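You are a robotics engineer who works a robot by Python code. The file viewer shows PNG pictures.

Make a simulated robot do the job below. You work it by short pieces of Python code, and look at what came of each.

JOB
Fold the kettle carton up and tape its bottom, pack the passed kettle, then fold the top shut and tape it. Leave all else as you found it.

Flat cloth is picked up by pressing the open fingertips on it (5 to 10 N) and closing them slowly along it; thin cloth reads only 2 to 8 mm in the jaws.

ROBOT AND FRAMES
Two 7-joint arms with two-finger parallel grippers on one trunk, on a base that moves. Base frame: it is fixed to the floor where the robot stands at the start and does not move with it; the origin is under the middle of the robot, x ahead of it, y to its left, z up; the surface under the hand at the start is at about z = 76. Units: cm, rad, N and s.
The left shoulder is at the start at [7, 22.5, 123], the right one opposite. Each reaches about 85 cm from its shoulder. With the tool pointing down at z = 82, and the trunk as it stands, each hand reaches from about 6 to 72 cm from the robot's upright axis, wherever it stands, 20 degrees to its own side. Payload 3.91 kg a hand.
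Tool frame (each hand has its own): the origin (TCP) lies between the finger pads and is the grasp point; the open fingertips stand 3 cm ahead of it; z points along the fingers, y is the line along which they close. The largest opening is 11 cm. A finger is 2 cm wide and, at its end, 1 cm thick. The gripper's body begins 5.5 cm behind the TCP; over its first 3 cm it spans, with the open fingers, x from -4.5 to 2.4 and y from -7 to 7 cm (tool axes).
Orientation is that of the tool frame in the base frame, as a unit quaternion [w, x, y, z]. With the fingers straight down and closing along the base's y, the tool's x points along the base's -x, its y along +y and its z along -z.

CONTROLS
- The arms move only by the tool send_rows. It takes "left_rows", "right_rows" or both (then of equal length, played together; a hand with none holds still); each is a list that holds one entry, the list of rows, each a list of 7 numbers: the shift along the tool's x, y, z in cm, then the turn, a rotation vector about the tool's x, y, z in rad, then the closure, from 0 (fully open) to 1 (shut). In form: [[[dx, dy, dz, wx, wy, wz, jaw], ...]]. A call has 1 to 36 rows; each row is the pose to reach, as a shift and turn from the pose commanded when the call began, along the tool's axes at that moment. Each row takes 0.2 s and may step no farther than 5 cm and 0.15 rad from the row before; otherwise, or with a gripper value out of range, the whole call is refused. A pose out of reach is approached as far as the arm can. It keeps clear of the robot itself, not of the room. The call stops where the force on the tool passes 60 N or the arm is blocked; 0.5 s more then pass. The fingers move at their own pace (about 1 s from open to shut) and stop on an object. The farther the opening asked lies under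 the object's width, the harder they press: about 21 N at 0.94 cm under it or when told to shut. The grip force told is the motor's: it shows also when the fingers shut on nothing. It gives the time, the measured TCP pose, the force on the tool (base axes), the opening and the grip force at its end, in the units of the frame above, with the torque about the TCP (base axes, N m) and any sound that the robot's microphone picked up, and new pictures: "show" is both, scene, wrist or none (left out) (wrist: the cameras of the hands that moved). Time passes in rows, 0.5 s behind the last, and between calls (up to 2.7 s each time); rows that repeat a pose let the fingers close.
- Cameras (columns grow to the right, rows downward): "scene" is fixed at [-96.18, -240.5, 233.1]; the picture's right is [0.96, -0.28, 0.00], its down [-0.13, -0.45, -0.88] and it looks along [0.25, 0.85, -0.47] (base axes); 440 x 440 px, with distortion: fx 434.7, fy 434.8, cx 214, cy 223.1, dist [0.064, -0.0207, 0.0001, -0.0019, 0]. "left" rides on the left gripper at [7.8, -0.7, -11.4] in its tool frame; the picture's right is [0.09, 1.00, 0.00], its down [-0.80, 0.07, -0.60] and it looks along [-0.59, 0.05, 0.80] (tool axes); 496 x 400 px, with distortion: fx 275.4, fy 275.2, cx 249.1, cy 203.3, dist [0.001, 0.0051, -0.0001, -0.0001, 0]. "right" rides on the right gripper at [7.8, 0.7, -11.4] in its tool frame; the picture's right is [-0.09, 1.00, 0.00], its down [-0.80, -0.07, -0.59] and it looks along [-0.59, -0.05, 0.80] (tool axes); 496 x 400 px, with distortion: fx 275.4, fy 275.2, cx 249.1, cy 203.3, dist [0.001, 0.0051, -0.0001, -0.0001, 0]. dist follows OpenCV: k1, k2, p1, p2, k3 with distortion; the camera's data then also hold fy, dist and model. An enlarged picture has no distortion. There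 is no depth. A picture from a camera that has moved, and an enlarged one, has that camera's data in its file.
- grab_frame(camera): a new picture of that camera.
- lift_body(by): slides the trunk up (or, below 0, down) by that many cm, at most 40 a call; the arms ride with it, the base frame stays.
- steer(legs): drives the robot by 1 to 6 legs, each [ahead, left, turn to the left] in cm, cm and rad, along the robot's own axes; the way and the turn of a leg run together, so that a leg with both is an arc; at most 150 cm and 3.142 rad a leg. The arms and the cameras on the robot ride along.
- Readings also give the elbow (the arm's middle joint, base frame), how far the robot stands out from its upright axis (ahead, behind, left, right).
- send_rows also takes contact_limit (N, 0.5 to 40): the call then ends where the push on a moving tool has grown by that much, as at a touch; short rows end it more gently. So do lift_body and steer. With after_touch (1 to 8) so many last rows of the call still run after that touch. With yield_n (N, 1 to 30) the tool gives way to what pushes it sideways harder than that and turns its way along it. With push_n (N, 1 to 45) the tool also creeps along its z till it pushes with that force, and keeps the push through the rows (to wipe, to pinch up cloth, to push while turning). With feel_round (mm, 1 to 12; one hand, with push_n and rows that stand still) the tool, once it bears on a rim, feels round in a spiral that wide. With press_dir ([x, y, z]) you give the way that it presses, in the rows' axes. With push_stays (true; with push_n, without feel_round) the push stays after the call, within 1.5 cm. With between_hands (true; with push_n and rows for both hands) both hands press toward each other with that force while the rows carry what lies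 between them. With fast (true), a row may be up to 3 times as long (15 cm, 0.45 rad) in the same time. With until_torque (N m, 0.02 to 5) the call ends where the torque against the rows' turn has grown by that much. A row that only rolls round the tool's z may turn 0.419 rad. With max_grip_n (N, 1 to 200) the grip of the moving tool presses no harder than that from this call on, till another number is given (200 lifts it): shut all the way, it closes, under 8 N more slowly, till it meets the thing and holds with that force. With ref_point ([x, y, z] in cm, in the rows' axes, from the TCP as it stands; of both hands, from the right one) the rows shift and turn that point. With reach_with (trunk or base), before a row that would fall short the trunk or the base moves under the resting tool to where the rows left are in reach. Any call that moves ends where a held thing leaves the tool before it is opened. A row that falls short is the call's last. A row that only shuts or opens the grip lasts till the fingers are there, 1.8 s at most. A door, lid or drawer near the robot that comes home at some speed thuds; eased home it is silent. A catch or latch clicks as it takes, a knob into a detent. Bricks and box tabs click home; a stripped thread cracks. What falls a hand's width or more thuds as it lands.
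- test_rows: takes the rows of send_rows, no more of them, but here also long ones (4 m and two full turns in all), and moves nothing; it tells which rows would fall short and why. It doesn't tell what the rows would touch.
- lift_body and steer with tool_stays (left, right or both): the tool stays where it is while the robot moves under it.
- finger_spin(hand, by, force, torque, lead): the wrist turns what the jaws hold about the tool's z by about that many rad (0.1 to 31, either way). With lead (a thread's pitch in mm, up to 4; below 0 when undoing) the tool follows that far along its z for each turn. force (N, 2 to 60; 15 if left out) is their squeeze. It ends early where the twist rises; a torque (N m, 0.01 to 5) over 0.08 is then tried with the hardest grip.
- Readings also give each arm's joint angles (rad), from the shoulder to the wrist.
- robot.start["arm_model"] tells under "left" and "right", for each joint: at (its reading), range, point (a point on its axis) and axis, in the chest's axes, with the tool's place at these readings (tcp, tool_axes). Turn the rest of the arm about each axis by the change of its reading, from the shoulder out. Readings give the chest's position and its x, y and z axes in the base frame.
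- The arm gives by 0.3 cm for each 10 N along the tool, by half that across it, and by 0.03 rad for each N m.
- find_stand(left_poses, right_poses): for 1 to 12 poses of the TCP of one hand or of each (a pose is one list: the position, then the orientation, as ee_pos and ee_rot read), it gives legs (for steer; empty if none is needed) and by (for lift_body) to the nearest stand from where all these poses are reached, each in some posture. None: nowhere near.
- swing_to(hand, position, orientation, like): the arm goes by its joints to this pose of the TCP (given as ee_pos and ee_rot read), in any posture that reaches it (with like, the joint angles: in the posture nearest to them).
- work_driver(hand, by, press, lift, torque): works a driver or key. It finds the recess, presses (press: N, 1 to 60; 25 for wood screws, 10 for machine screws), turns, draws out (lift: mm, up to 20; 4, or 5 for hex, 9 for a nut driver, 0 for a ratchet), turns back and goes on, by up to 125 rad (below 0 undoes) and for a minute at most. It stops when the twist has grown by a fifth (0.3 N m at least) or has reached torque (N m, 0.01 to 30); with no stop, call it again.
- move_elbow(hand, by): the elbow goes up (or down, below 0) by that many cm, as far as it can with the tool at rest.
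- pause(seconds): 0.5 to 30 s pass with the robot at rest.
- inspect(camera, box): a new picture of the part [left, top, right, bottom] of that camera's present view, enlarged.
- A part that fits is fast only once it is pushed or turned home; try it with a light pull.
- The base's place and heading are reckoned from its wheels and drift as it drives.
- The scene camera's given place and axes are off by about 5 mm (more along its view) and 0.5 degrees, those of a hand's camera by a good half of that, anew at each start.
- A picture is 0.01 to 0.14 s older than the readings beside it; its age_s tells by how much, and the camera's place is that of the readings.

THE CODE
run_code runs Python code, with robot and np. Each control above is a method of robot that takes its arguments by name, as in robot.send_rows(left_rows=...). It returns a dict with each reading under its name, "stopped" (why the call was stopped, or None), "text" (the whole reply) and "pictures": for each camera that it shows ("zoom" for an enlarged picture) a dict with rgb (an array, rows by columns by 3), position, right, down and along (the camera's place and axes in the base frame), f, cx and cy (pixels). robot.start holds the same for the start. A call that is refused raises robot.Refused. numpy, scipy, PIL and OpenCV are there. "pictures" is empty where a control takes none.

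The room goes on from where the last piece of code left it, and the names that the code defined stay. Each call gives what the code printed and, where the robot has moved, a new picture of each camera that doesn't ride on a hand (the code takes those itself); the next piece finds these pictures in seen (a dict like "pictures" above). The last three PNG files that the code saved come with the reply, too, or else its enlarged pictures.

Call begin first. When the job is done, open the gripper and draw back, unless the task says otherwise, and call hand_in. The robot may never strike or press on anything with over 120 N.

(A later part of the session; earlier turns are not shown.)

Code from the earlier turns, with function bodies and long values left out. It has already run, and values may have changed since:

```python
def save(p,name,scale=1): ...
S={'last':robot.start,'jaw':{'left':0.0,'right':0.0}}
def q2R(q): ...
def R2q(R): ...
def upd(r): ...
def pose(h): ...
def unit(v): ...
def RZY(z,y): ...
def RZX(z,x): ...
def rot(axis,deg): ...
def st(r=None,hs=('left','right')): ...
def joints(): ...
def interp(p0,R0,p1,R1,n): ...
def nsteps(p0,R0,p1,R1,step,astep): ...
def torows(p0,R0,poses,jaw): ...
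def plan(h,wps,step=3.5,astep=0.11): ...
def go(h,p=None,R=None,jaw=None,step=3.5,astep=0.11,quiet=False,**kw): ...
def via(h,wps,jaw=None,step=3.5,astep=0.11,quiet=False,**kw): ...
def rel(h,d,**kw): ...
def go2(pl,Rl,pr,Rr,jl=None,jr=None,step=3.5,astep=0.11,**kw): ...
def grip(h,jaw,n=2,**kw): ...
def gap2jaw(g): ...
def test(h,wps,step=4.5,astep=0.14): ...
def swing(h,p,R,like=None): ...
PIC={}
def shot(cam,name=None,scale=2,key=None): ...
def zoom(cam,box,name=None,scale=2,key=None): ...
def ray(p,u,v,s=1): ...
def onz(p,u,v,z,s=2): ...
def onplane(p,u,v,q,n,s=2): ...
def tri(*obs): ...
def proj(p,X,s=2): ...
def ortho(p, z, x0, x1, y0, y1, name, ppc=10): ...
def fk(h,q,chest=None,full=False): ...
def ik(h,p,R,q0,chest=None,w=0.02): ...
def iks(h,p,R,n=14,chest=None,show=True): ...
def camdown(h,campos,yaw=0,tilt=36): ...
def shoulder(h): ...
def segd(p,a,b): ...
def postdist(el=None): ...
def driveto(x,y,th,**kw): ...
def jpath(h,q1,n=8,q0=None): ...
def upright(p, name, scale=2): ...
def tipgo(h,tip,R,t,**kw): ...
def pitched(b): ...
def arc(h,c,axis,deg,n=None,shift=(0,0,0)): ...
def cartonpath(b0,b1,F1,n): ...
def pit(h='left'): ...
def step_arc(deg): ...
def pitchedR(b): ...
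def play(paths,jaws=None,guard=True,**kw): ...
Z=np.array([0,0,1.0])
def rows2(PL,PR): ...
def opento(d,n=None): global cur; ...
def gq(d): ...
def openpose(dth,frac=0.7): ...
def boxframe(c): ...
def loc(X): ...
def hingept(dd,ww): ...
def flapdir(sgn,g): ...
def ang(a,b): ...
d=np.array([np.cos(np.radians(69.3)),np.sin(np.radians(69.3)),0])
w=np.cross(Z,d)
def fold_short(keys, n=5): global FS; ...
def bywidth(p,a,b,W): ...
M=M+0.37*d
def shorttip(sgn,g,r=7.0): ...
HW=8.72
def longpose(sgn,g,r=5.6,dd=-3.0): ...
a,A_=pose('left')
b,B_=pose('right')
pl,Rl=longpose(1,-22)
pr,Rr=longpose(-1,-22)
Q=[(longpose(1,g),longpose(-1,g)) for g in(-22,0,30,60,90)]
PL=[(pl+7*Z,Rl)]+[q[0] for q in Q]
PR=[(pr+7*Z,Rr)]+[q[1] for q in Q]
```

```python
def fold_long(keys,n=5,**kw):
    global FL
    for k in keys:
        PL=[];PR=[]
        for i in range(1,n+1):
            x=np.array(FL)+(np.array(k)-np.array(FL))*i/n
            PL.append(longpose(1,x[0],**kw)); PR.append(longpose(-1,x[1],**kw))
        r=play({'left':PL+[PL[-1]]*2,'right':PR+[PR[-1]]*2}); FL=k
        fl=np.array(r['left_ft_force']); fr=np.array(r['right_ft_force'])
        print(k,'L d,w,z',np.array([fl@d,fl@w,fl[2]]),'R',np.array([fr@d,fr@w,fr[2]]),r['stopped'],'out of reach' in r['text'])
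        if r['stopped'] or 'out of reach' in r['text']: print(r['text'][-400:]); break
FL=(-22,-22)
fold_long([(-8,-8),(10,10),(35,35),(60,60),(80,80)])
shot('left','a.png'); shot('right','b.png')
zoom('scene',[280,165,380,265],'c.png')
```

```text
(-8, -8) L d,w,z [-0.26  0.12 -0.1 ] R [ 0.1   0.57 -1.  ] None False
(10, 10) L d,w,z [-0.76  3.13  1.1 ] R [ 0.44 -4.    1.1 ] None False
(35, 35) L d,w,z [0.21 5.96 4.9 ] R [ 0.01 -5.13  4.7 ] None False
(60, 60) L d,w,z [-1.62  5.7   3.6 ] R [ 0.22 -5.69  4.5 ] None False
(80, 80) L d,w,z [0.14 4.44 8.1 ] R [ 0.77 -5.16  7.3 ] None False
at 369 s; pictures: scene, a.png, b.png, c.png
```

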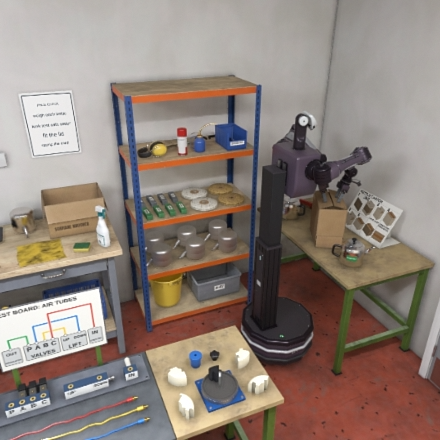

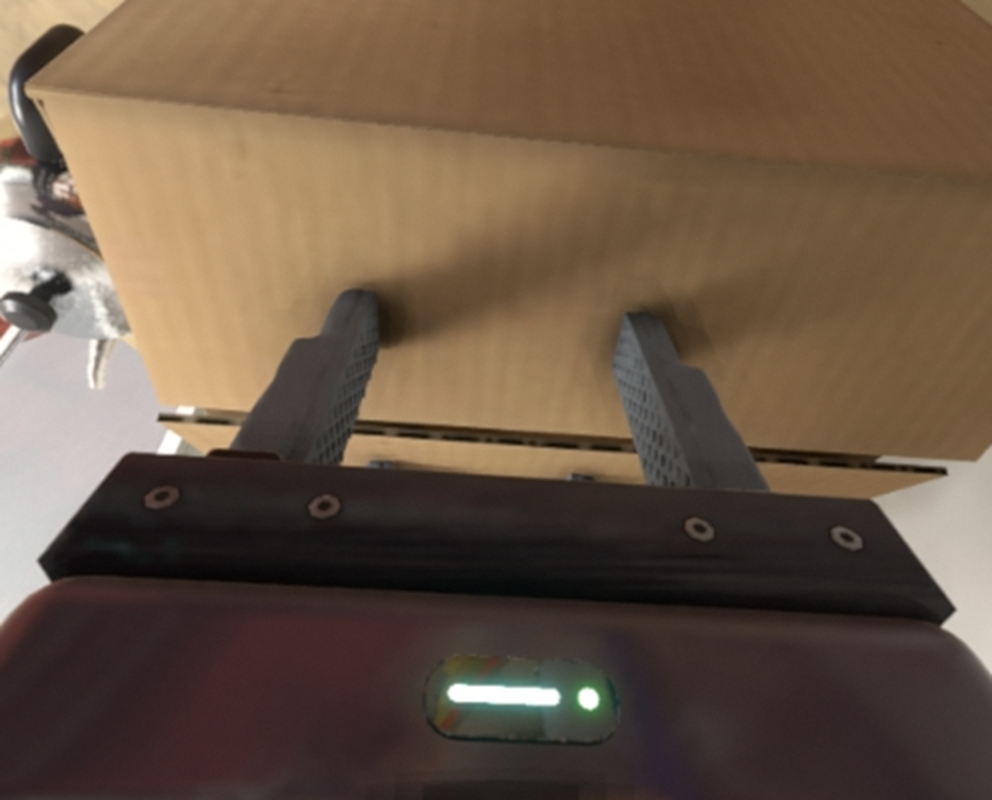

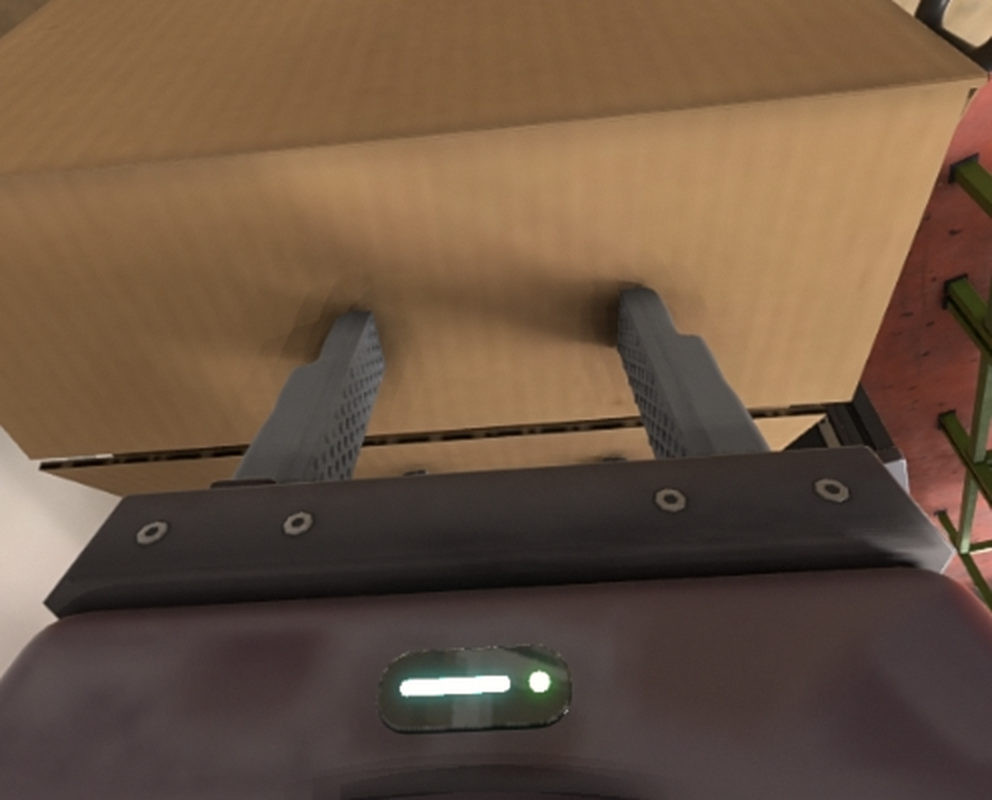

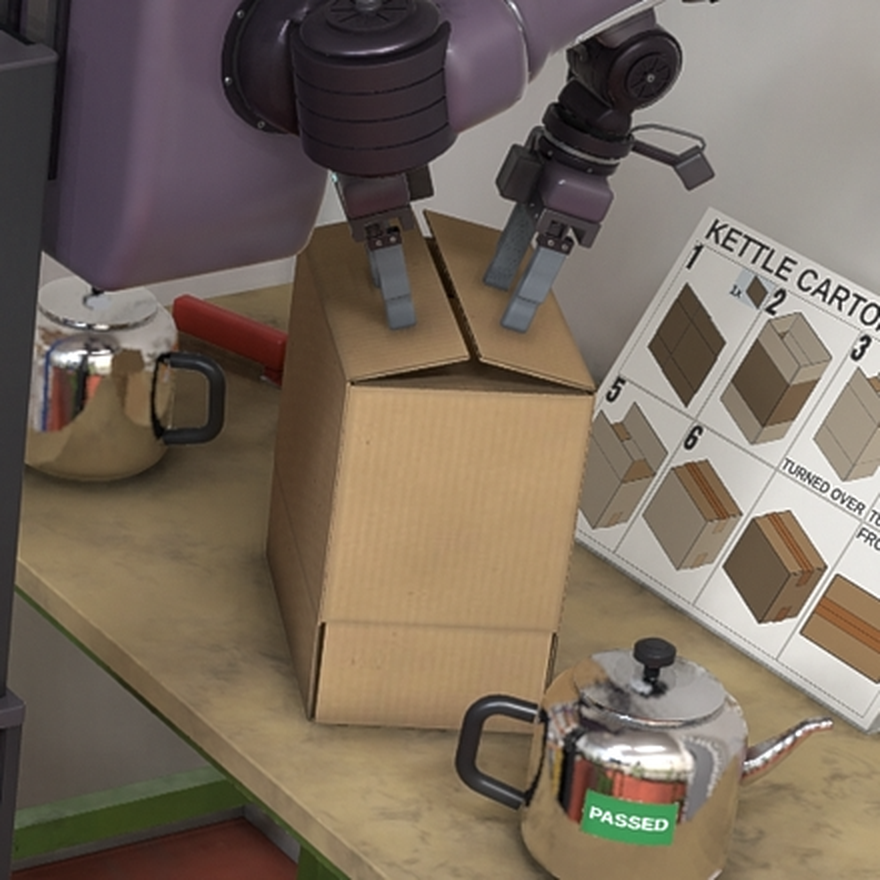

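```python
fold_long([(87,87),(91,91),(94,94)],n=3)
zoom('scene',[295,175,355,235],'a.png')
r=upd(robot.pause(seconds=8)); st()
shot('left',key='FL1'); shot('right',key='FL2')
fold_long([(60,60),(40,40),(25,25)])
robot.pause(seconds=2)
shot('left','b.png',key='FL3')
zoom('scene',[295,175,355,235],'c.png')
```

```text
(87, 87) L d,w,z [-0.03  2.34  8.  ] R [-0.54 -2.24  7.6 ] None False
(91, 91) L d,w,z [-0.18  0.47  7.8 ] R [-0.35 -1.63  8.3 ] None False
(94, 94) L d,w,z [ 0.74 -0.26  9.9 ] R [-0.55 -0.53  9.6 ] None False
l p [53.23, 0.53, 109.45] z [ 0.27 -0.1  -0.96] y [ 0.36  0.93 -0.  ] F [-0.3, -0.6, 10.6] T [-0.04, 0.01, -0.02] gap 6.98 g 0.2
r p [62.2, -2.87, 109.54] z [-0.27  0.1  -0.96] y [-0.35 -0.94 -0.  ] F [0.4, -0.4, 8.4] T [0.0, -0.04, -0.1] gap 6.99 g 0.0
   stops so far: 2
(60, 60) L d,w,z [0.63 0.02 0.2 ] R [-0.16  0.15  0.  ] None False
(40, 40) L d,w,z [ 0.26 -0.12 -0.2 ] R [-1.23 -0.14 -1.3 ] None False
(25, 25) L d,w,z [-0.15 -0.16  0.  ] R [0.19 0.07 0.1 ] None False
at 388 s; pictures: scene, a.png, b.png, c.png
```

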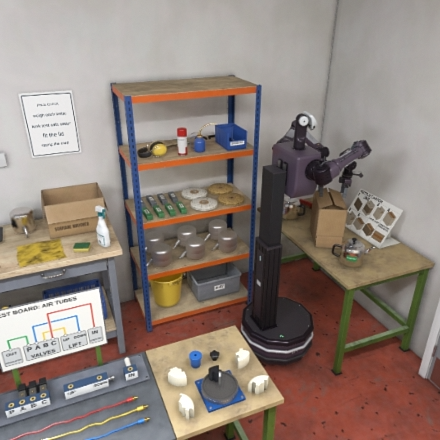

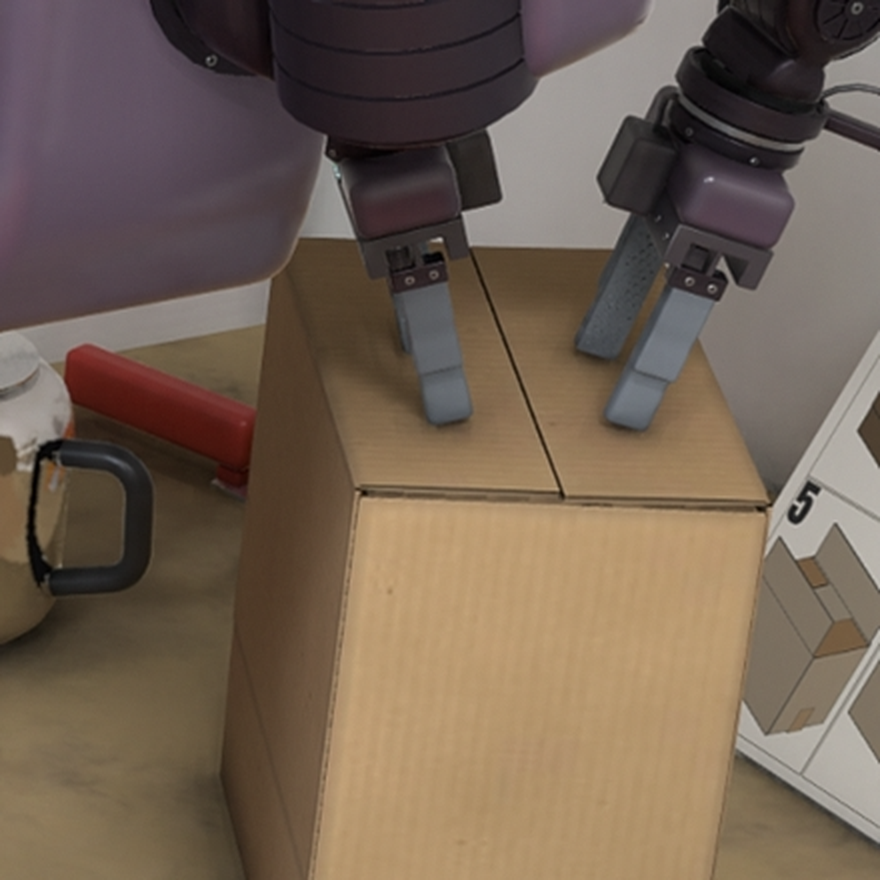

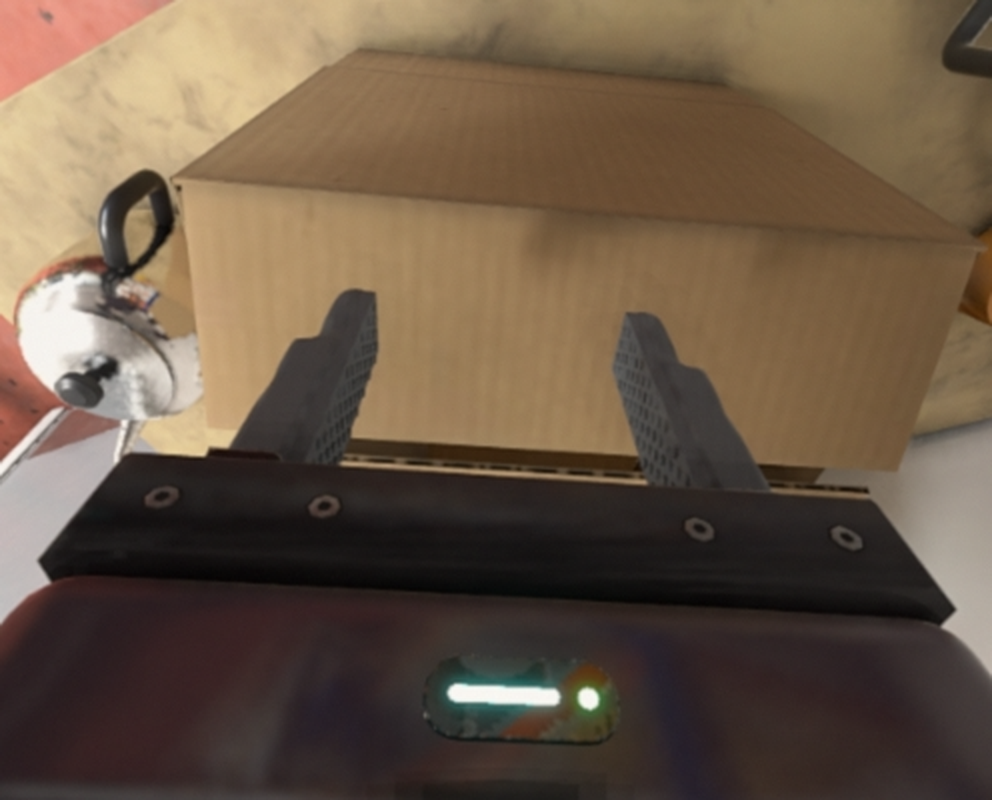

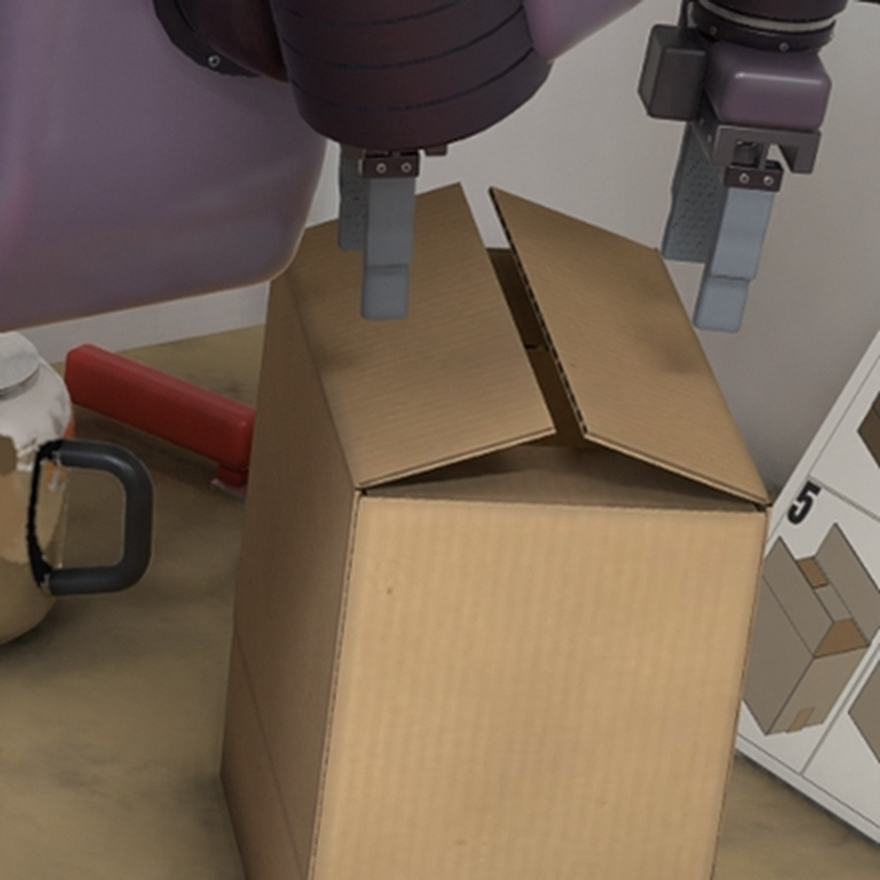

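```python
Z2=PIC['Z2']
for uv in[(300,457),(420,430),(672,366),(745,420),(878,545)]: print(uv,onz(Z2,*uv,0))
print('legs',onz(Z2,380,525,0),onz(Z2,728,436,0),onz(PIC['R1'],400,25,0), onz(PIC['S1'],337,372,0,1))
L5=PIC['L5']
print('bench left edge',onz(L5,375,3,76),onz(L5,262,270,76),'back',onz(L5,735,3,76),onz(L5,990,125,76))
print('card top',tri((PIC['C1'],25,63,2),(PIC['T6'],930,125,2)))
a,A_=pose('left'); b,B_=pose('right')
go2(a+7*Z,None,b+7*Z,None)
go('right',[66,-40,128],RZX([0.2,0,-1],[1,0,0]))
go('left',[60,12,124],RZX([0,0,-1],[-0.42,0.91,0])); joints(); print(postdist())
```

```text
(300, 457) [29.45 78.65  0.  ]
(420, 430) [49.49 80.38  0.  ]
(672, 366) [94.65 86.12  0.  ]
(745, 420) [98.32 69.05  0.  ]
(878, 545) [101.07  34.8    0.  ]
legs [34.59 59.15  0.  ] [93.74 65.83  0.  ] [ 49.3  -49.94   0.  ] [ 47.2  -52.33   0.  ]
bench left edge [87.17 69.09 76.  ] [67.2  66.81 76.  ] back [100.51  47.26  76.  ] [102.69  26.44  76.  ]
card top (array([ 96.7 ,  20.53, 102.14]), np.float64(0.04515820341931741))
l p [50.45, 1.59, 121.79] z [ 0.06 -0.03 -1.  ] y [ 0.36  0.93 -0.  ] F [-0.8, -0.3, -0.5] T [0.0, -0.02, -0.01] gap 7.01 g 0.0
r p [64.74, -3.86, 121.48] z [-0.07  0.03 -1.  ] y [-0.35 -0.94  0.  ] F [0.3, -0.4, 0.1] T [-0.02, 0.0, 0.03] gap 6.99 g 0.1
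   left joints allow a turn about the tool's z of: [5.76, -0.349] | right joints allow a turn about the tool's z of: [2.793, -2.618] | stops so far: 2
r p [66.08, -40.45, 127.99] z [ 0.19 -0.   -0.98] y [-0. -1.  0.] F [-0.6, -0.1, -0.7] T [0.0, -0.01, 0.03] gap 6.99 g 0.0
   right joints allow a turn about the tool's z of: [3.491, -2.443] | stops so far: 2
l p [59.89, 11.98, 123.91] z [-0.   -0.01 -1.  ] y [ 0.91  0.42 -0.  ] F [0.1, -0.1, -0.3] T [0.01, 0.01, -0.03] gap 7.01 g 0.0
   left joints allow a turn about the tool's z of: [4.363, -1.571] | stops so far: 2
left [2.257, 0.778, -2.187, 1.943, -1.297, 0.4, 1.386] elbow [36.86, 29.86, 156.25]
right [2.576, 1.051, -2.389, 2.063, -1.34, 0.269, -0.562] elbow [39.71, -60.72, 155.75]
base [17.45, -15.56, 0.125] chest [17.87, -15.33, 142.83] out [52.9, 26.5, 50.1, 55.8] t 395.5
20.489658896577566
at 396 s; pictures: scene
```

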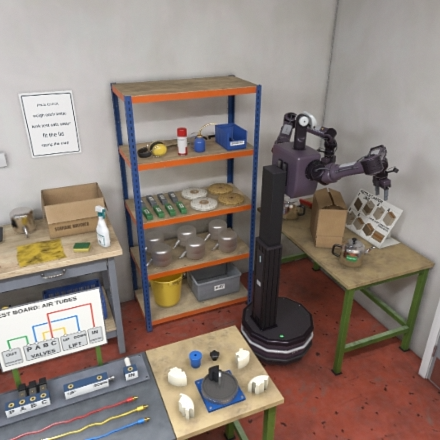

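```python
driveto(26,-8,-0.1); driveto(26,4,-0.25); joints()
gu=unit([0.421,-0.907,0]); gv=np.cross(Z,gu); HC=np.array([70.55,54.45,78.3])
def gunR(u,w_,tau): 
    t=np.radians(tau); return RZX(-w_*np.cos(t)+u*np.sin(t),-u*np.cos(t)-w_*np.sin(t))
Rg=gunR(gu,Z,0)
go('left',[72,45,112],Rg,jaw=gap2jaw(5)); 
r=upd(robot.lift_body(by=-20,tool_stays='left')); joints(); print(postdist())
go('left',HC+2*gu+[0,0,14],Rg); joints(); print(postdist())
shot('left','a.png',key='H1')
```

```text
base [26.23, -7.72, -0.101] None post 30.2
base [25.76, 4.23, -0.251] None post 29.9
left [2.255, 0.777, -2.189, 1.941, -1.297, 0.398, 1.386] elbow [60.51, 39.28, 156.1]
right [2.574, 1.049, -2.388, 2.061, -1.339, 0.269, -0.562] elbow [30.53, -45.97, 155.37]
base [25.76, 4.23, -0.251] chest [26.16, 4.63, 142.86] out [52.8, 26.5, 50.4, 55.5] t 399.2
l p [72.93, 37.2, 115.1] z [ 0.  0. -1.] y [0.94 0.34 0.  ] F [0.6, -0.5, 0.5] T [0.0, 0.01, -0.01] gap 5.0 g 0.1
   left hand out of reach, approached as far as the arm can: row 2 (row 2: joint 3, 5 at its end (1 is at the shoulder); short by 2.1 cm and 0.017 rad) | left joints allow a turn about the tool's z of: [0.0, -1.92] | stops so far: 2
left [2.393, 1.497, -2.477, 1.927, -1.471, 0.016, 0.998] elbow [48.87, 52.53, 144.29]
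right [2.567, 1.049, -2.391, 2.061, -1.332, 0.264, -0.562] elbow [30.55, -45.94, 155.82]
base [25.76, 4.2, -0.253] chest [26.05, 4.47, 143.06] out [52.9, 26.5, 58.9, 55.7] t 403.2
25.796438719696564
l p [71.33, 52.45, 92.35] z [-0.  0. -1.] y [ 0.91  0.42 -0.  ] F [0.0, 1.0, -0.1] T [-0.01, 0.01, -0.02] gap 5.0 g 0.1
   left joints allow a turn about the tool's z of: [3.665, -2.269] | stops so far: 2
left [1.585, 1.374, -2.498, 1.353, -0.668, 0.175, 0.747] elbow [52.26, 51.06, 140.86]
right [2.588, 1.042, -2.384, 2.054, -1.351, 0.288, -0.565] elbow [30.1, -45.86, 154.86]
base [25.76, 4.2, -0.253] chest [26.15, 4.55, 142.01] out [52.8, 26.5, 65.9, 55.6] t 407.9
26.911424335531922
at 408 s; pictures: scene, a.png
```

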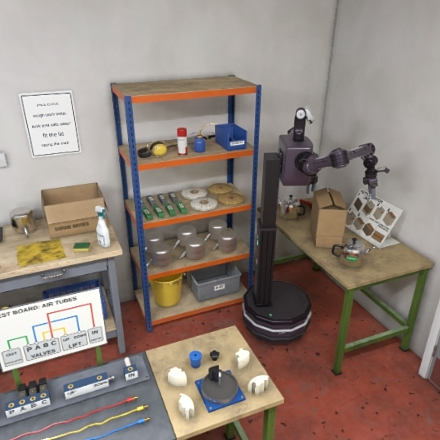

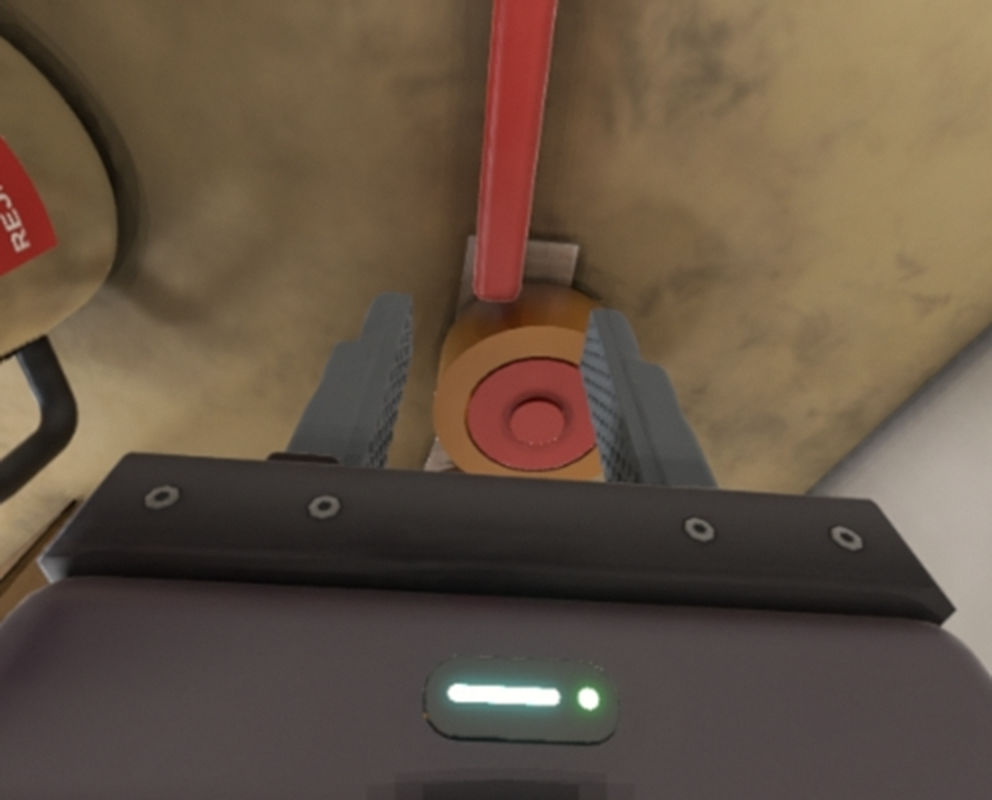

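```python
H1=PIC['H1']
hr=onz(H1,497,296,79.7); he=onz(H1,525,2,79.7); kn=onz(H1,539,422,81.4); print(hr,he,kn,unit(hr-he))
r=upd(robot.lift_body(by=-16,tool_stays='left')); print(r['text'][-200:]); joints(); st()
```

```text
[72.98 49.42 79.7 ] [68.28 59.53 79.7 ] [77.93 45.15 81.4 ] [ 0.42 -0.91  0.  ]
5.76, 4.2, -0.253]
stands out: [52.9, 26.5, 65.9, 55.5]
chest position: [26.01, 4.47, 126.13]
chest axes: [[0.9692, -0.2464, -0.0027], [0.2464, 0.9692, -0.0009], [0.0029, 0.0002, 1.0]]
stops so far: 2
left [1.984, 1.731, -2.143, 1.571, -1.405, -0.065, 0.538] elbow [42.87, 53.76, 123.72]
right [2.587, 1.038, -2.384, 2.049, -1.349, 0.29, -0.567] elbow [30.02, -46.39, 139.52]
base [25.76, 4.2, -0.253] chest [26.01, 4.47, 126.13] out [52.9, 26.5, 65.9, 55.5] t 410.8
l p [71.46, 52.55, 92.48] z [-0.  0. -1.] y [ 0.91  0.42 -0.  ] F [0.6, 0.7, 0.1] T [-0.04, 0.02, 0.02] gap 5.0 g 0.0
r p [61.98, -36.33, 112.19] z [ 0.18 -0.07 -0.98] y [-0.37 -0.93 -0.  ] F [-0.1, -0.1, 0.3] T [0.0, 0.0, -0.01] gap 6.99 g 0.1
   stops so far: 2
at 411 s; pictures: scene
```

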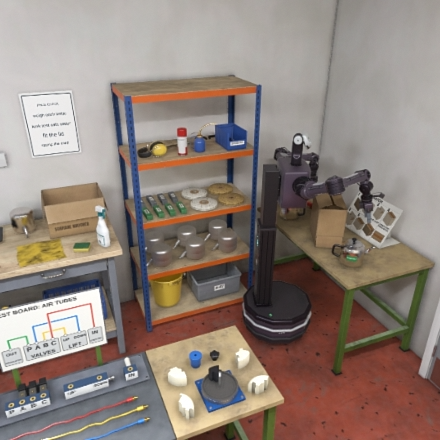

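```python
gu=unit(hr-he); gv=np.cross(Z,gu); HC=hr-6.4*gu; HC[2]=78.3; print(HC)
TAU=38; Rg=gunR(gu,Z,TAU); PG=HC+3.2*gu+[0,0,1.1]
test('left',[(PG+[0,0,7],Rg),(PG,Rg)])
iks('left',PG,Rg,n=8)
```

```text
[70.28 55.22 78.3 ]
every row is in reach
left [ 0.08  1.51 -1.04  1.16 -0.23  0.84  0.68] margin 1.06 elbow [ 46.55  53.4  122.53]
left [-0.38  1.36 -0.27  1.08 -0.72  0.75  0.3 ] margin 0.75 elbow [ 44.49  53.31 119.06]
left [ 0.53  0.25  1.67  1.14 -0.41 -1.91 -1.99] margin 0.10 elbow [ 54.21  30.39 101.44]
left [ 2.93  1.66  2.47  1.15 -0.34  0.83  0.59] margin 0.04 elbow [ 45.96  53.49 121.88]
at 411 s; pictures: scene
```

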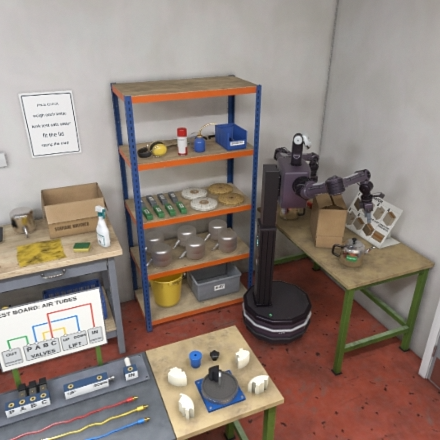

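```python
via('left',[(PG+[0,0,12],Rg),(PG+[0,0,6],Rg)],jaw=gap2jaw(4.5)); joints(); print(postdist())
H2=shot('left','a.png',key='H2')
```

```text
l p [71.41, 52.36, 85.52] z [ 0.26 -0.56 -0.79] y [ 0.9   0.43 -0.  ] F [0.1, -1.0, 0.5] T [-0.02, 0.01, 0.01] gap 4.52 g 0.0
   left joints allow a turn about the tool's z of: [3.665, -2.618] | stops so far: 2
left [1.738, 1.74, -2.365, 1.299, -0.7, 0.757, 0.417] elbow [41.92, 54.22, 123.7]
right [2.59, 1.038, -2.382, 2.049, -1.353, 0.293, -0.569] elbow [30.11, -45.95, 139.15]
base [25.76, 4.2, -0.253] chest [26.0, 4.5, 126.0] out [52.8, 26.5, 72.7, 55.5] t 413.9
23.643412442848838
at 414 s; pictures: scene, a.png
```

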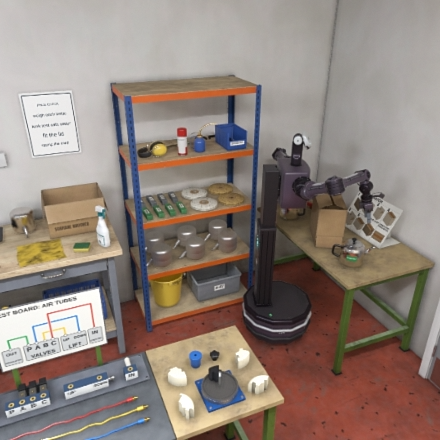

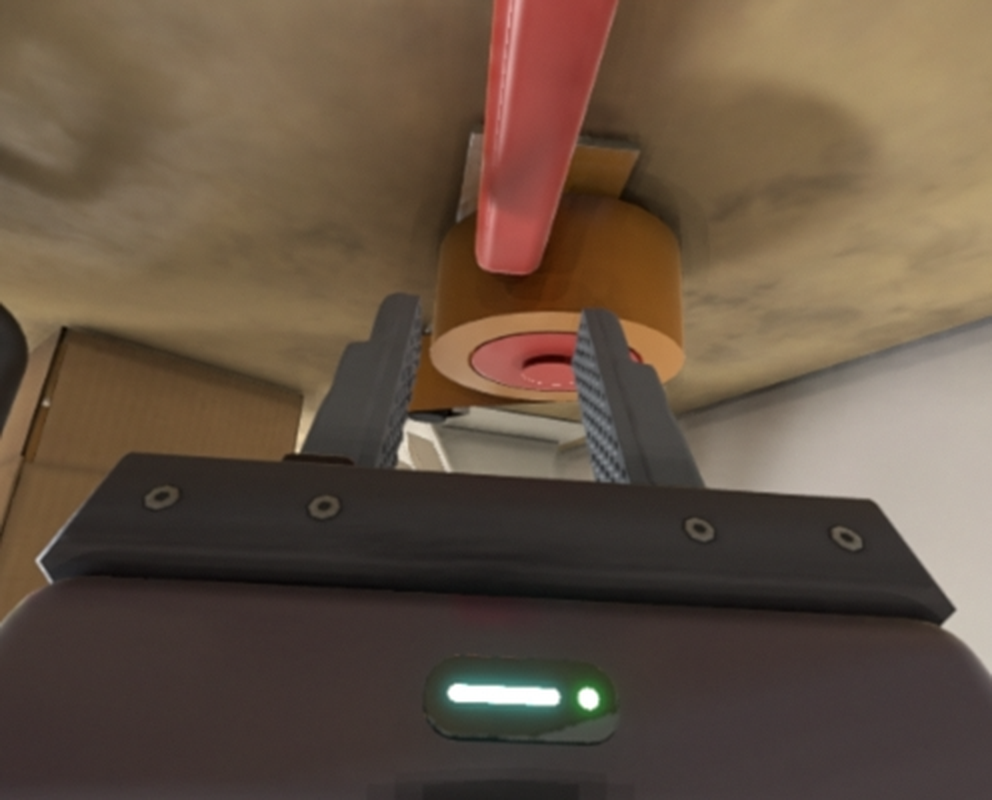

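```python
H2=PIC['H2']; print(tri((H1,497,298,2),(H2,507,272,2)), onz(H2,556,2,79.7))
r=go('left',PG,Rg,step=0.8,contact_limit=5)
f0=upd(robot.pause(seconds=1)); st(f0,('left',))
grip('left',1.0,n=4)
GH=pose('left'); shot('left','a.png',key='H3')
rel('left',[0,0,3],step=0.6)
f1=upd(robot.pause(seconds=1.5)); st(f1,('left',))
shot('left','b.png',key='H4')
```

```text
(array([72.76, 49.8 , 80.85]), np.float64(2.6842119728827564e-06)) [69.53 57.09 79.7 ]
l p [71.64, 52.42, 79.27] z [ 0.26 -0.56 -0.78] y [0.91 0.42 0.  ] F [0.9, 0.7, 0.5] T [-0.03, 0.01, -0.03] gap 4.52 g 0.1
   left joints allow a turn about the tool's z of: [3.84, -2.094] | stops so far: 2
l p [71.67, 52.41, 79.26] z [ 0.26 -0.56 -0.78] y [0.91 0.42 0.  ] F [-0.8, -0.3, -0.3] T [0.03, 0.0, 0.01] gap 4.52 g 0.0
   stops so far: 2
l p [71.77, 52.38, 79.13] z [ 0.26 -0.56 -0.79] y [0.91 0.42 0.  ] F [0.4, -1.2, -0.8] T [0.02, 0.03, 0.02] gap 2.19 g 21.8
   left joints allow a turn about the tool's z of: [3.84, -2.094] | stops so far: 2
l p [71.74, 52.16, 82.13] z [ 0.26 -0.56 -0.79] y [0.91 0.42 0.  ] F [-0.4, 0.2, -4.1] T [0.26, 0.2, -0.04] gap 2.19 g 20.8
   left joints allow a turn about the tool's z of: [3.665, -2.443] | stops so far: 2
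l p [71.75, 52.18, 82.12] z [ 0.26 -0.56 -0.79] y [0.91 0.42 0.  ] F [-0.8, -0.2, -3.6] T [0.27, 0.19, 0.02] gap 2.19 g 21.1
   stops so far: 2
at 423 s; pictures: scene, a.png, b.png
```

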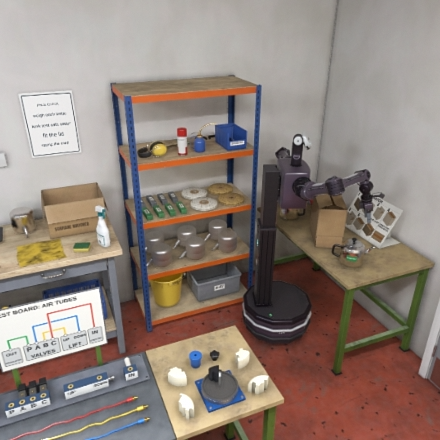

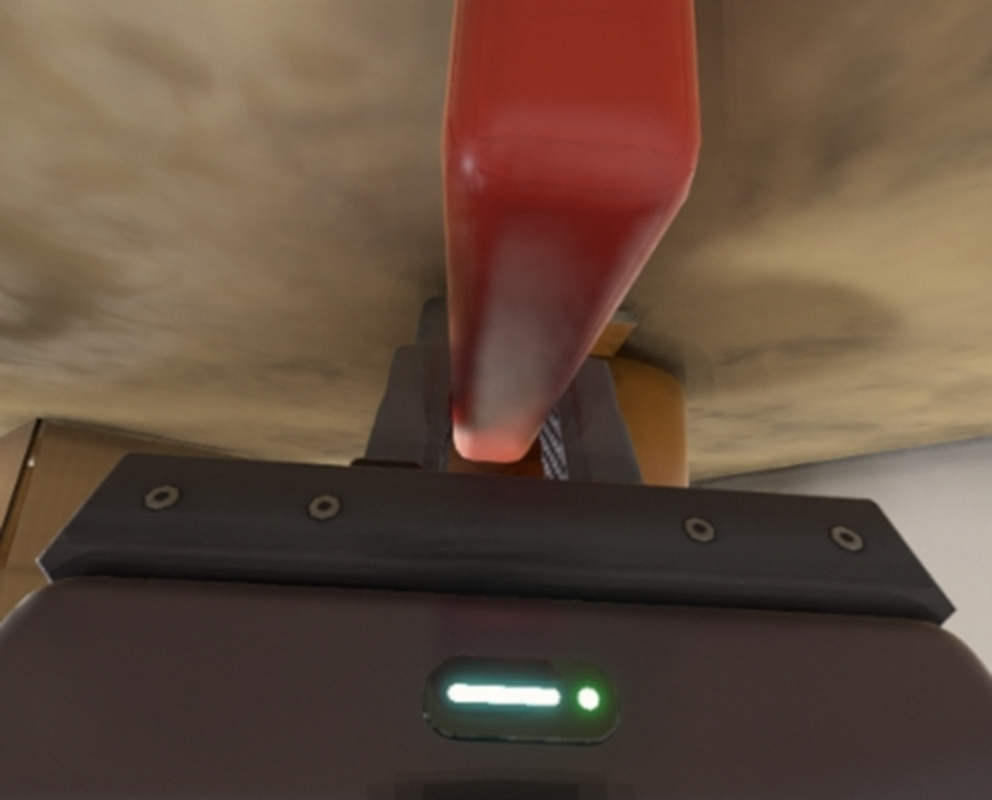

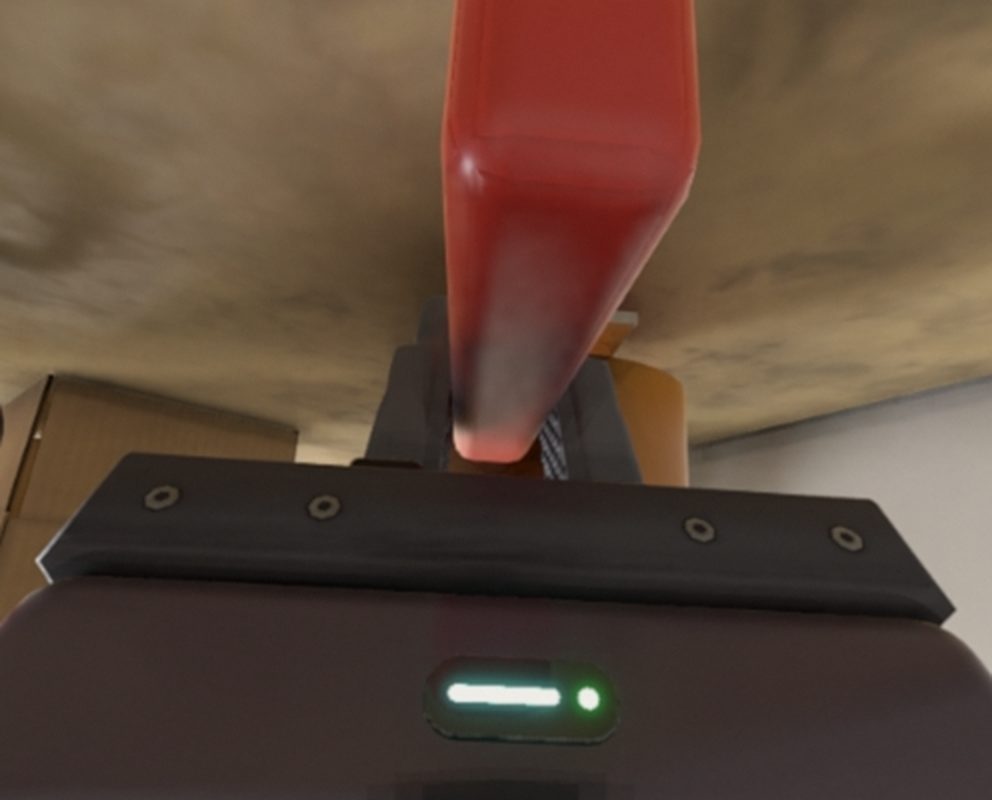

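```python
pG,RG=GH
roller0=kn+np.array([76.97-78.1,32.05-44.24,0]); roller0[2]=78.55
Gm=np.column_stack([gu,gv,Z])            # gun axes at rest
R_tg=RG.T@Gm; t_roll=RG.T@(roller0-pG)   # gun axes and roller centre in the tool frame
print(R_tg,t_roll, Gm.T@(roller0-pG))
HOME=dict(p=pG.copy(),R=RG.copy(),base=list(S['last']['robot x, y, heading']))
def gunaxes(phi):
    f=np.radians(phi); u=-d*np.cos(f)-Z*np.sin(f); v=np.cross(w,u); return np.column_stack([u,v,w])
def gunpose(dd,zz,phi,ww=0.0):
    R=gunaxes(phi)@R_tg.T; rp=np.array([M[0],M[1],0])+d*dd+w*ww+Z*zz
    return rp-R@t_roll,R
def gunstate():
    p,R=pose('left'); rp=p+R@t_roll; u=(R@R_tg)[:,0]
    return np.array([(rp-M)@d,(rp-M)@w,rp[2],np.degrees(np.arctan2(-u[2],-u@d))])
go('left',[70,48,104],step=2.5); 
r=upd(robot.lift_body(by=16)); st(); joints()
go('left',[68,32,122]); joints(); print(postdist())
```

```text
[[-0.79  0.   -0.62]
 [ 0.    1.    0.  ]
 [ 0.62 -0.   -0.79]] [-15.18  -3.6   12.62] [19.73 -3.63 -0.58]
l p [70.04, 48.09, 103.82] z [ 0.26 -0.56 -0.79] y [0.91 0.42 0.  ] F [-0.6, 0.0, -7.0] T [0.22, 0.22, 0.01] gap 2.19 g 20.7
   left joints allow a turn about the tool's z of: [4.712, -2.443] | stops so far: 2
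l p [70.22, 47.93, 120.01] z [ 0.26 -0.56 -0.79] y [0.91 0.42 0.  ] F [-0.1, 1.0, -3.6] T [0.29, 0.23, 0.0] gap 2.19 g 21.2
r p [62.21, -36.33, 127.89] z [ 0.18 -0.07 -0.98] y [-0.37 -0.93 -0.  ] F [-0.2, 0.5, 0.0] T [-0.01, 0.02, -0.04] gap 6.99 g 0.0
   stops so far: 2
left [1.487, 2.005, -1.503, 1.695, -1.271, 0.642, 0.469] elbow [34.69, 54.29, 142.72]
right [2.592, 1.035, -2.377, 2.044, -1.358, 0.298, -0.571] elbow [30.57, -45.75, 154.81]
base [25.76, 4.2, -0.253] chest [26.2, 4.55, 141.59] out [53.0, 26.5, 68.1, 55.3] t 431.3
l p [68.07, 32.09, 122.1] z [ 0.26 -0.56 -0.79] y [0.91 0.42 0.  ] F [-0.6, 0.5, -4.1] T [0.26, 0.18, 0.02] gap 2.19 g 20.7
   left joints allow a turn about the tool's z of: [4.014, -2.094] | stops so far: 2
left [1.63, 2.072, -1.574, 2.246, -1.089, 0.421, 0.972] elbow [32.26, 54.09, 142.13]
right [2.574, 1.044, -2.389, 2.056, -1.337, 0.274, -0.562] elbow [30.42, -46.08, 155.95]
base [25.76, 4.2, -0.253] chest [26.14, 4.51, 142.67] out [52.9, 26.5, 55.8, 55.6] t 439.1
18.942176402879678
at 439 s; pictures: scene
```

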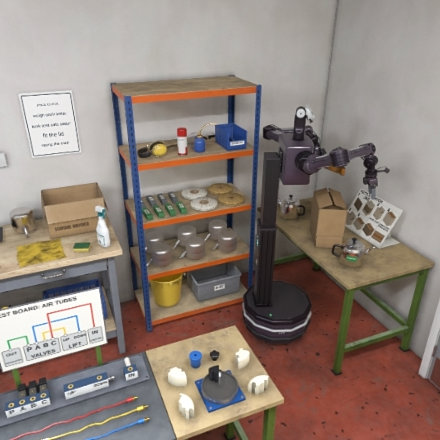

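```python
Rcarry=rot(Z,10)@rot(gv,25)@HOME['R']; print((Rcarry@R_tg)[:,0],Rcarry[:,2])
go('left',[78,20,132],Rcarry); joints(); print(postdist()); print(gunstate())
```

```text
[ 0.52 -0.74 -0.42] [ 0.13 -0.19 -0.97]
l p [78.07, 19.96, 131.71] z [ 0.13 -0.19 -0.97] y [0.82 0.58 0.  ] F [0.3, 0.2, -4.6] T [0.21, 0.19, 0.02] gap 2.19 g 21.0
   left joints allow a turn about the tool's z of: [4.712, -1.222] | stops so far: 2
left [2.4, 1.093, -2.077, 1.943, -1.429, 0.396, 1.693] elbow [54.83, 47.01, 153.33]
right [2.578, 1.047, -2.388, 2.061, -1.34, 0.274, -0.562] elbow [30.11, -46.06, 155.57]
base [25.76, 4.2, -0.253] chest [26.28, 4.19, 142.67] out [53.0, 26.5, 55.9, 55.8] t 445.5
27.934407334225092
[ 11.09 -24.19 122.91  39.5 ]
at 445 s; pictures: scene
```

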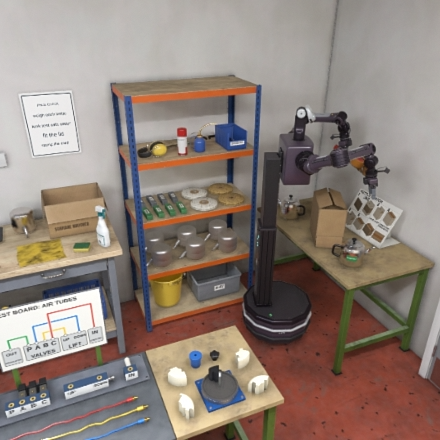

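```python
driveto(22,-30,-0.2); driveto(20,-32,0.35); driveto(20,-32,0.75); joints(); st()
Q=[gunpose(-24,118,105),gunpose(-20,101.5,105),gunpose(-15.8,101.5,105),gunpose(-15.8,107.8,105),gunpose(0,107.8,90),gunpose(10,107.8,78)]
for p,R in Q: print(p,'wrist',p-19*R[:,2])
test('left',Q)
```

```text
base [22.12, -30.98, -0.193] None post 40.1
base [20.02, -31.76, 0.36] None post 15.8
base [19.65, -32.0, 0.743] None post 17.2
left [2.4, 1.094, -2.075, 1.946, -1.431, 0.394, 1.695] elbow [0.38, 15.69, 153.4]
right [2.58, 1.047, -2.388, 2.061, -1.342, 0.274, -0.56] elbow [64.4, -55.97, 155.48]
base [19.65, -32.0, 0.743] chest [20.22, -31.66, 142.73] out [52.9, 26.5, 56.1, 55.7] t 452.8
l p [35.32, 20.09, 131.88] z [ 0.23  0.01 -0.97] y [-0.04  1.    0.  ] F [-0.7, 0.2, -4.2] T [-0.1, 0.27, 0.04] gap 2.19 g 21.0
r p [73.85, -23.91, 127.94] z [ 0.16  0.11 -0.98] y [ 0.58 -0.82 -0.  ] F [0.3, -0.6, 1.5] T [0.0, -0.03, -0.01] gap 6.99 g 0.1
   stops so far: 2
[ 46.69 -28.69 136.12] wrist [ 31.62 -26.24 147.44]
[ 48.1  -24.95 119.62] wrist [ 33.04 -22.5  130.94]
[ 49.59 -21.02 119.62] wrist [ 34.52 -18.57 130.94]
[ 49.59 -21.02 125.92] wrist [ 34.52 -18.57 137.24]
[ 56.93  -1.58 127.53] wrist [ 42.94   3.71 139.25]
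[ 61.94  11.69 127.85] wrist [ 48.81  19.25 139.31]
left hand would fall short: row 1, 2, 3, 4, 5, 6 (row 1: joint 7 at its end (1 is at the shoulder); short by 33.2 cm and 1.763 rad; another posture of the arm reaches the last pose; with reach_with the robot looks for a place from which the rows are in reach)
at 453 s; pictures: scene
```

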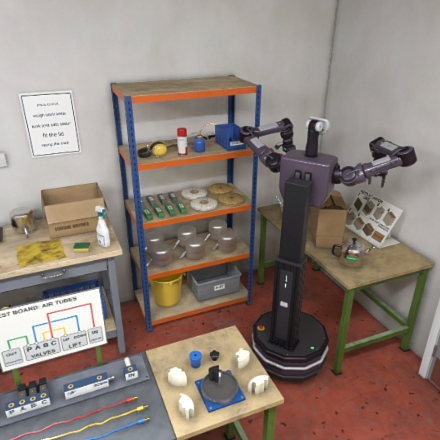

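```python
for p,R in Q[1:]:
    print('x',R[:,0],'z',R[:,2]); iks('left',p,R,n=8)
```

```text
x [ 0.5  -0.41  0.76] z [ 0.79 -0.13 -0.6 ]
left [ 0.64  0.19 -1.82  2.33  1.2  -1.32  2.67] margin 0.18 elbow [ 19.96   3.94 118.45]
left [ 1.71 -0.11 -1.81  2.33 -1.19 -1.   -0.45] margin 0.18 elbow [ 34.77   5.6  146.39]
left [ 0.77  0.27 -1.43  2.36 -0.85 -1.34 -1.75] margin 0.16 elbow [ 20.88   7.9  121.77]
x [ 0.5  -0.41  0.76] z [ 0.79 -0.13 -0.6 ]
left [-0.13  0.09 -1.24  2.36  0.91 -1.15  2.07] margin 0.16 elbow [  6.85 -12.23 112.82]
left [ 0.94  0.37 -1.43  2.36 -0.89 -1.16 -1.62] margin 0.16 elbow [ 20.73  11.86 125.98]
left [ 1.64  0.18 -1.84  2.36 -0.86 -0.98 -0.93] margin 0.15 elbow [ 29.33  12.14 144.36]
x [ 0.5  -0.41  0.76] z [ 0.79 -0.13 -0.6 ]
left [ 1.97  0.12 -1.72  2.42 -1.03 -0.73 -0.55] margin 0.09 elbow [ 29.11   9.4  154.03]
left [ 0.55  0.2  -1.5   2.42  0.98 -1.51  2.61] margin 0.09 elbow [ 18.6    2.88 117.33]
left [ 0.02 -0.02 -0.83  2.43 -0.89 -1.5  -2.63] margin 0.09 elbow [ 12.51 -10.93 112.77]
x [ 0.58 -0.22  0.79] z [ 0.74 -0.28 -0.62]
left [ 1.42  0.79 -1.35  2.08 -0.82 -0.16 -1.5 ] margin 0.44 elbow [ 12.53  19.23 139.73]
left [-0.97  2.48  0.91  2.11 -0.24 -0.03 -1.21] margin 0.08 elbow [ 13.59  16.34 155.57]
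left [ 0.32 -0.37 -0.41  2.04  1.12 -1.93  1.5 ] margin 0.03 elbow [ 25.2  -12.   116.99]
x [ 0.63 -0.07  0.77] z [ 0.69 -0.4  -0.6 ]
left [ 1.55  0.73 -1.49  1.52 -0.78  0.36 -1.62] margin 0.69 elbow [ 14.63  19.1  142.34]
left [-1.08  2.53  0.84  1.59 -0.11  0.5  -1.19] margin 0.04 elbow [ 15.72  16.9  153.36]
at 453 s; pictures: none, as the robot has not moved
```

```python
go('right',[74,-34,128],quiet=True)
pw,Rw=gunpose(0,116,92)
xh=unit([Rw[0,0]+0.4*Rw[0,2],Rw[1,0]+0.4*Rw[1,2],0]); a1=np.degrees(np.arctan2(xh[1],xh[0])); print(a1,pw)
def Rdown(a): return RZX(-Z,[np.cos(np.radians(a)),np.sin(np.radians(a)),0])
wps=[([48,10,134],Rdown(170)),([48,8,134],Rdown(100)),([49,6,134],Rdown(30)),([50,4,134],Rdown(a1)),(pw,Rw)]
test('left',wps)
```

```text
-21.99721882644653 [ 56.69  -2.22 135.59]
left hand would fall short: row 4, 5 (row 4: joint 5, 7 at its end (1 is at the shoulder); short by 0.8 cm and 1.885 rad; another posture of the arm reaches the last pose; with reach_with the robot looks for a place from which the rows are in reach)
at 454 s; pictures: scene
```

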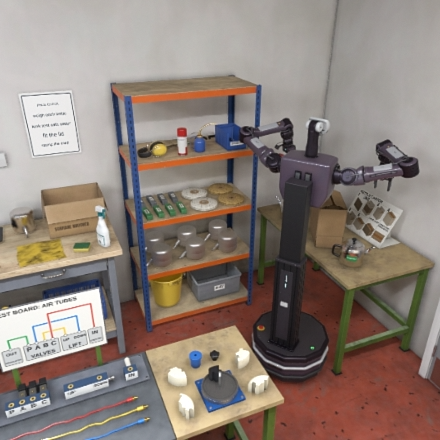

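```python
for p,R in wps[:4]:
    r=go('left',p,R,quiet=True); print(r['left_joint angles'],'out of reach' in r['text'],round(postdist(),1))
    if r['stopped'] or 'out of reach' in r['text']: break
else:
    go('left',pw,Rw); joints(); print(postdist(),gunstate())
shot('left','a.png',key='H5')
zoom('scene',[270,130,390,250],'b.png')
```

```text
[2.428, 0.377, -2.178, 1.67, -1.269, 0.75, 1.817] False 25.5
[2.498, 0.351, -2.231, 1.745, -1.155, 0.791, 0.7] False 26.6
[2.539, 0.279, -2.262, 1.756, -1.054, 0.84, -0.426] False 29.0
[2.546, 0.229, -2.251, 1.752, -1.011, 0.857, -1.258] False 30.2
l p [56.67, -2.24, 135.65] z [ 0.74 -0.26 -0.62] y [-0.36 -0.93 -0.04] F [-0.8, -0.3, -4.3] T [0.06, 0.01, -0.03] gap 2.19 g 21.2
   left joints allow a turn about the tool's z of: [2.094, -4.363] | stops so far: 2
left [2.314, 0.719, -2.075, 2.143, -0.422, 0.086, -1.101] elbow [10.55, 15.15, 158.29]
right [2.805, 1.264, -2.538, 2.145, -1.48, 0.229, -0.695] elbow [63.02, -61.19, 151.6]
base [19.65, -32.0, 0.743] chest [20.26, -31.83, 142.62] out [50.9, 26.5, 48.3, 58.6] t 467.9
19.06696680418328 [  0.04   0.01 116.07  92.22]
at 468 s; pictures: scene, a.png, b.png
```

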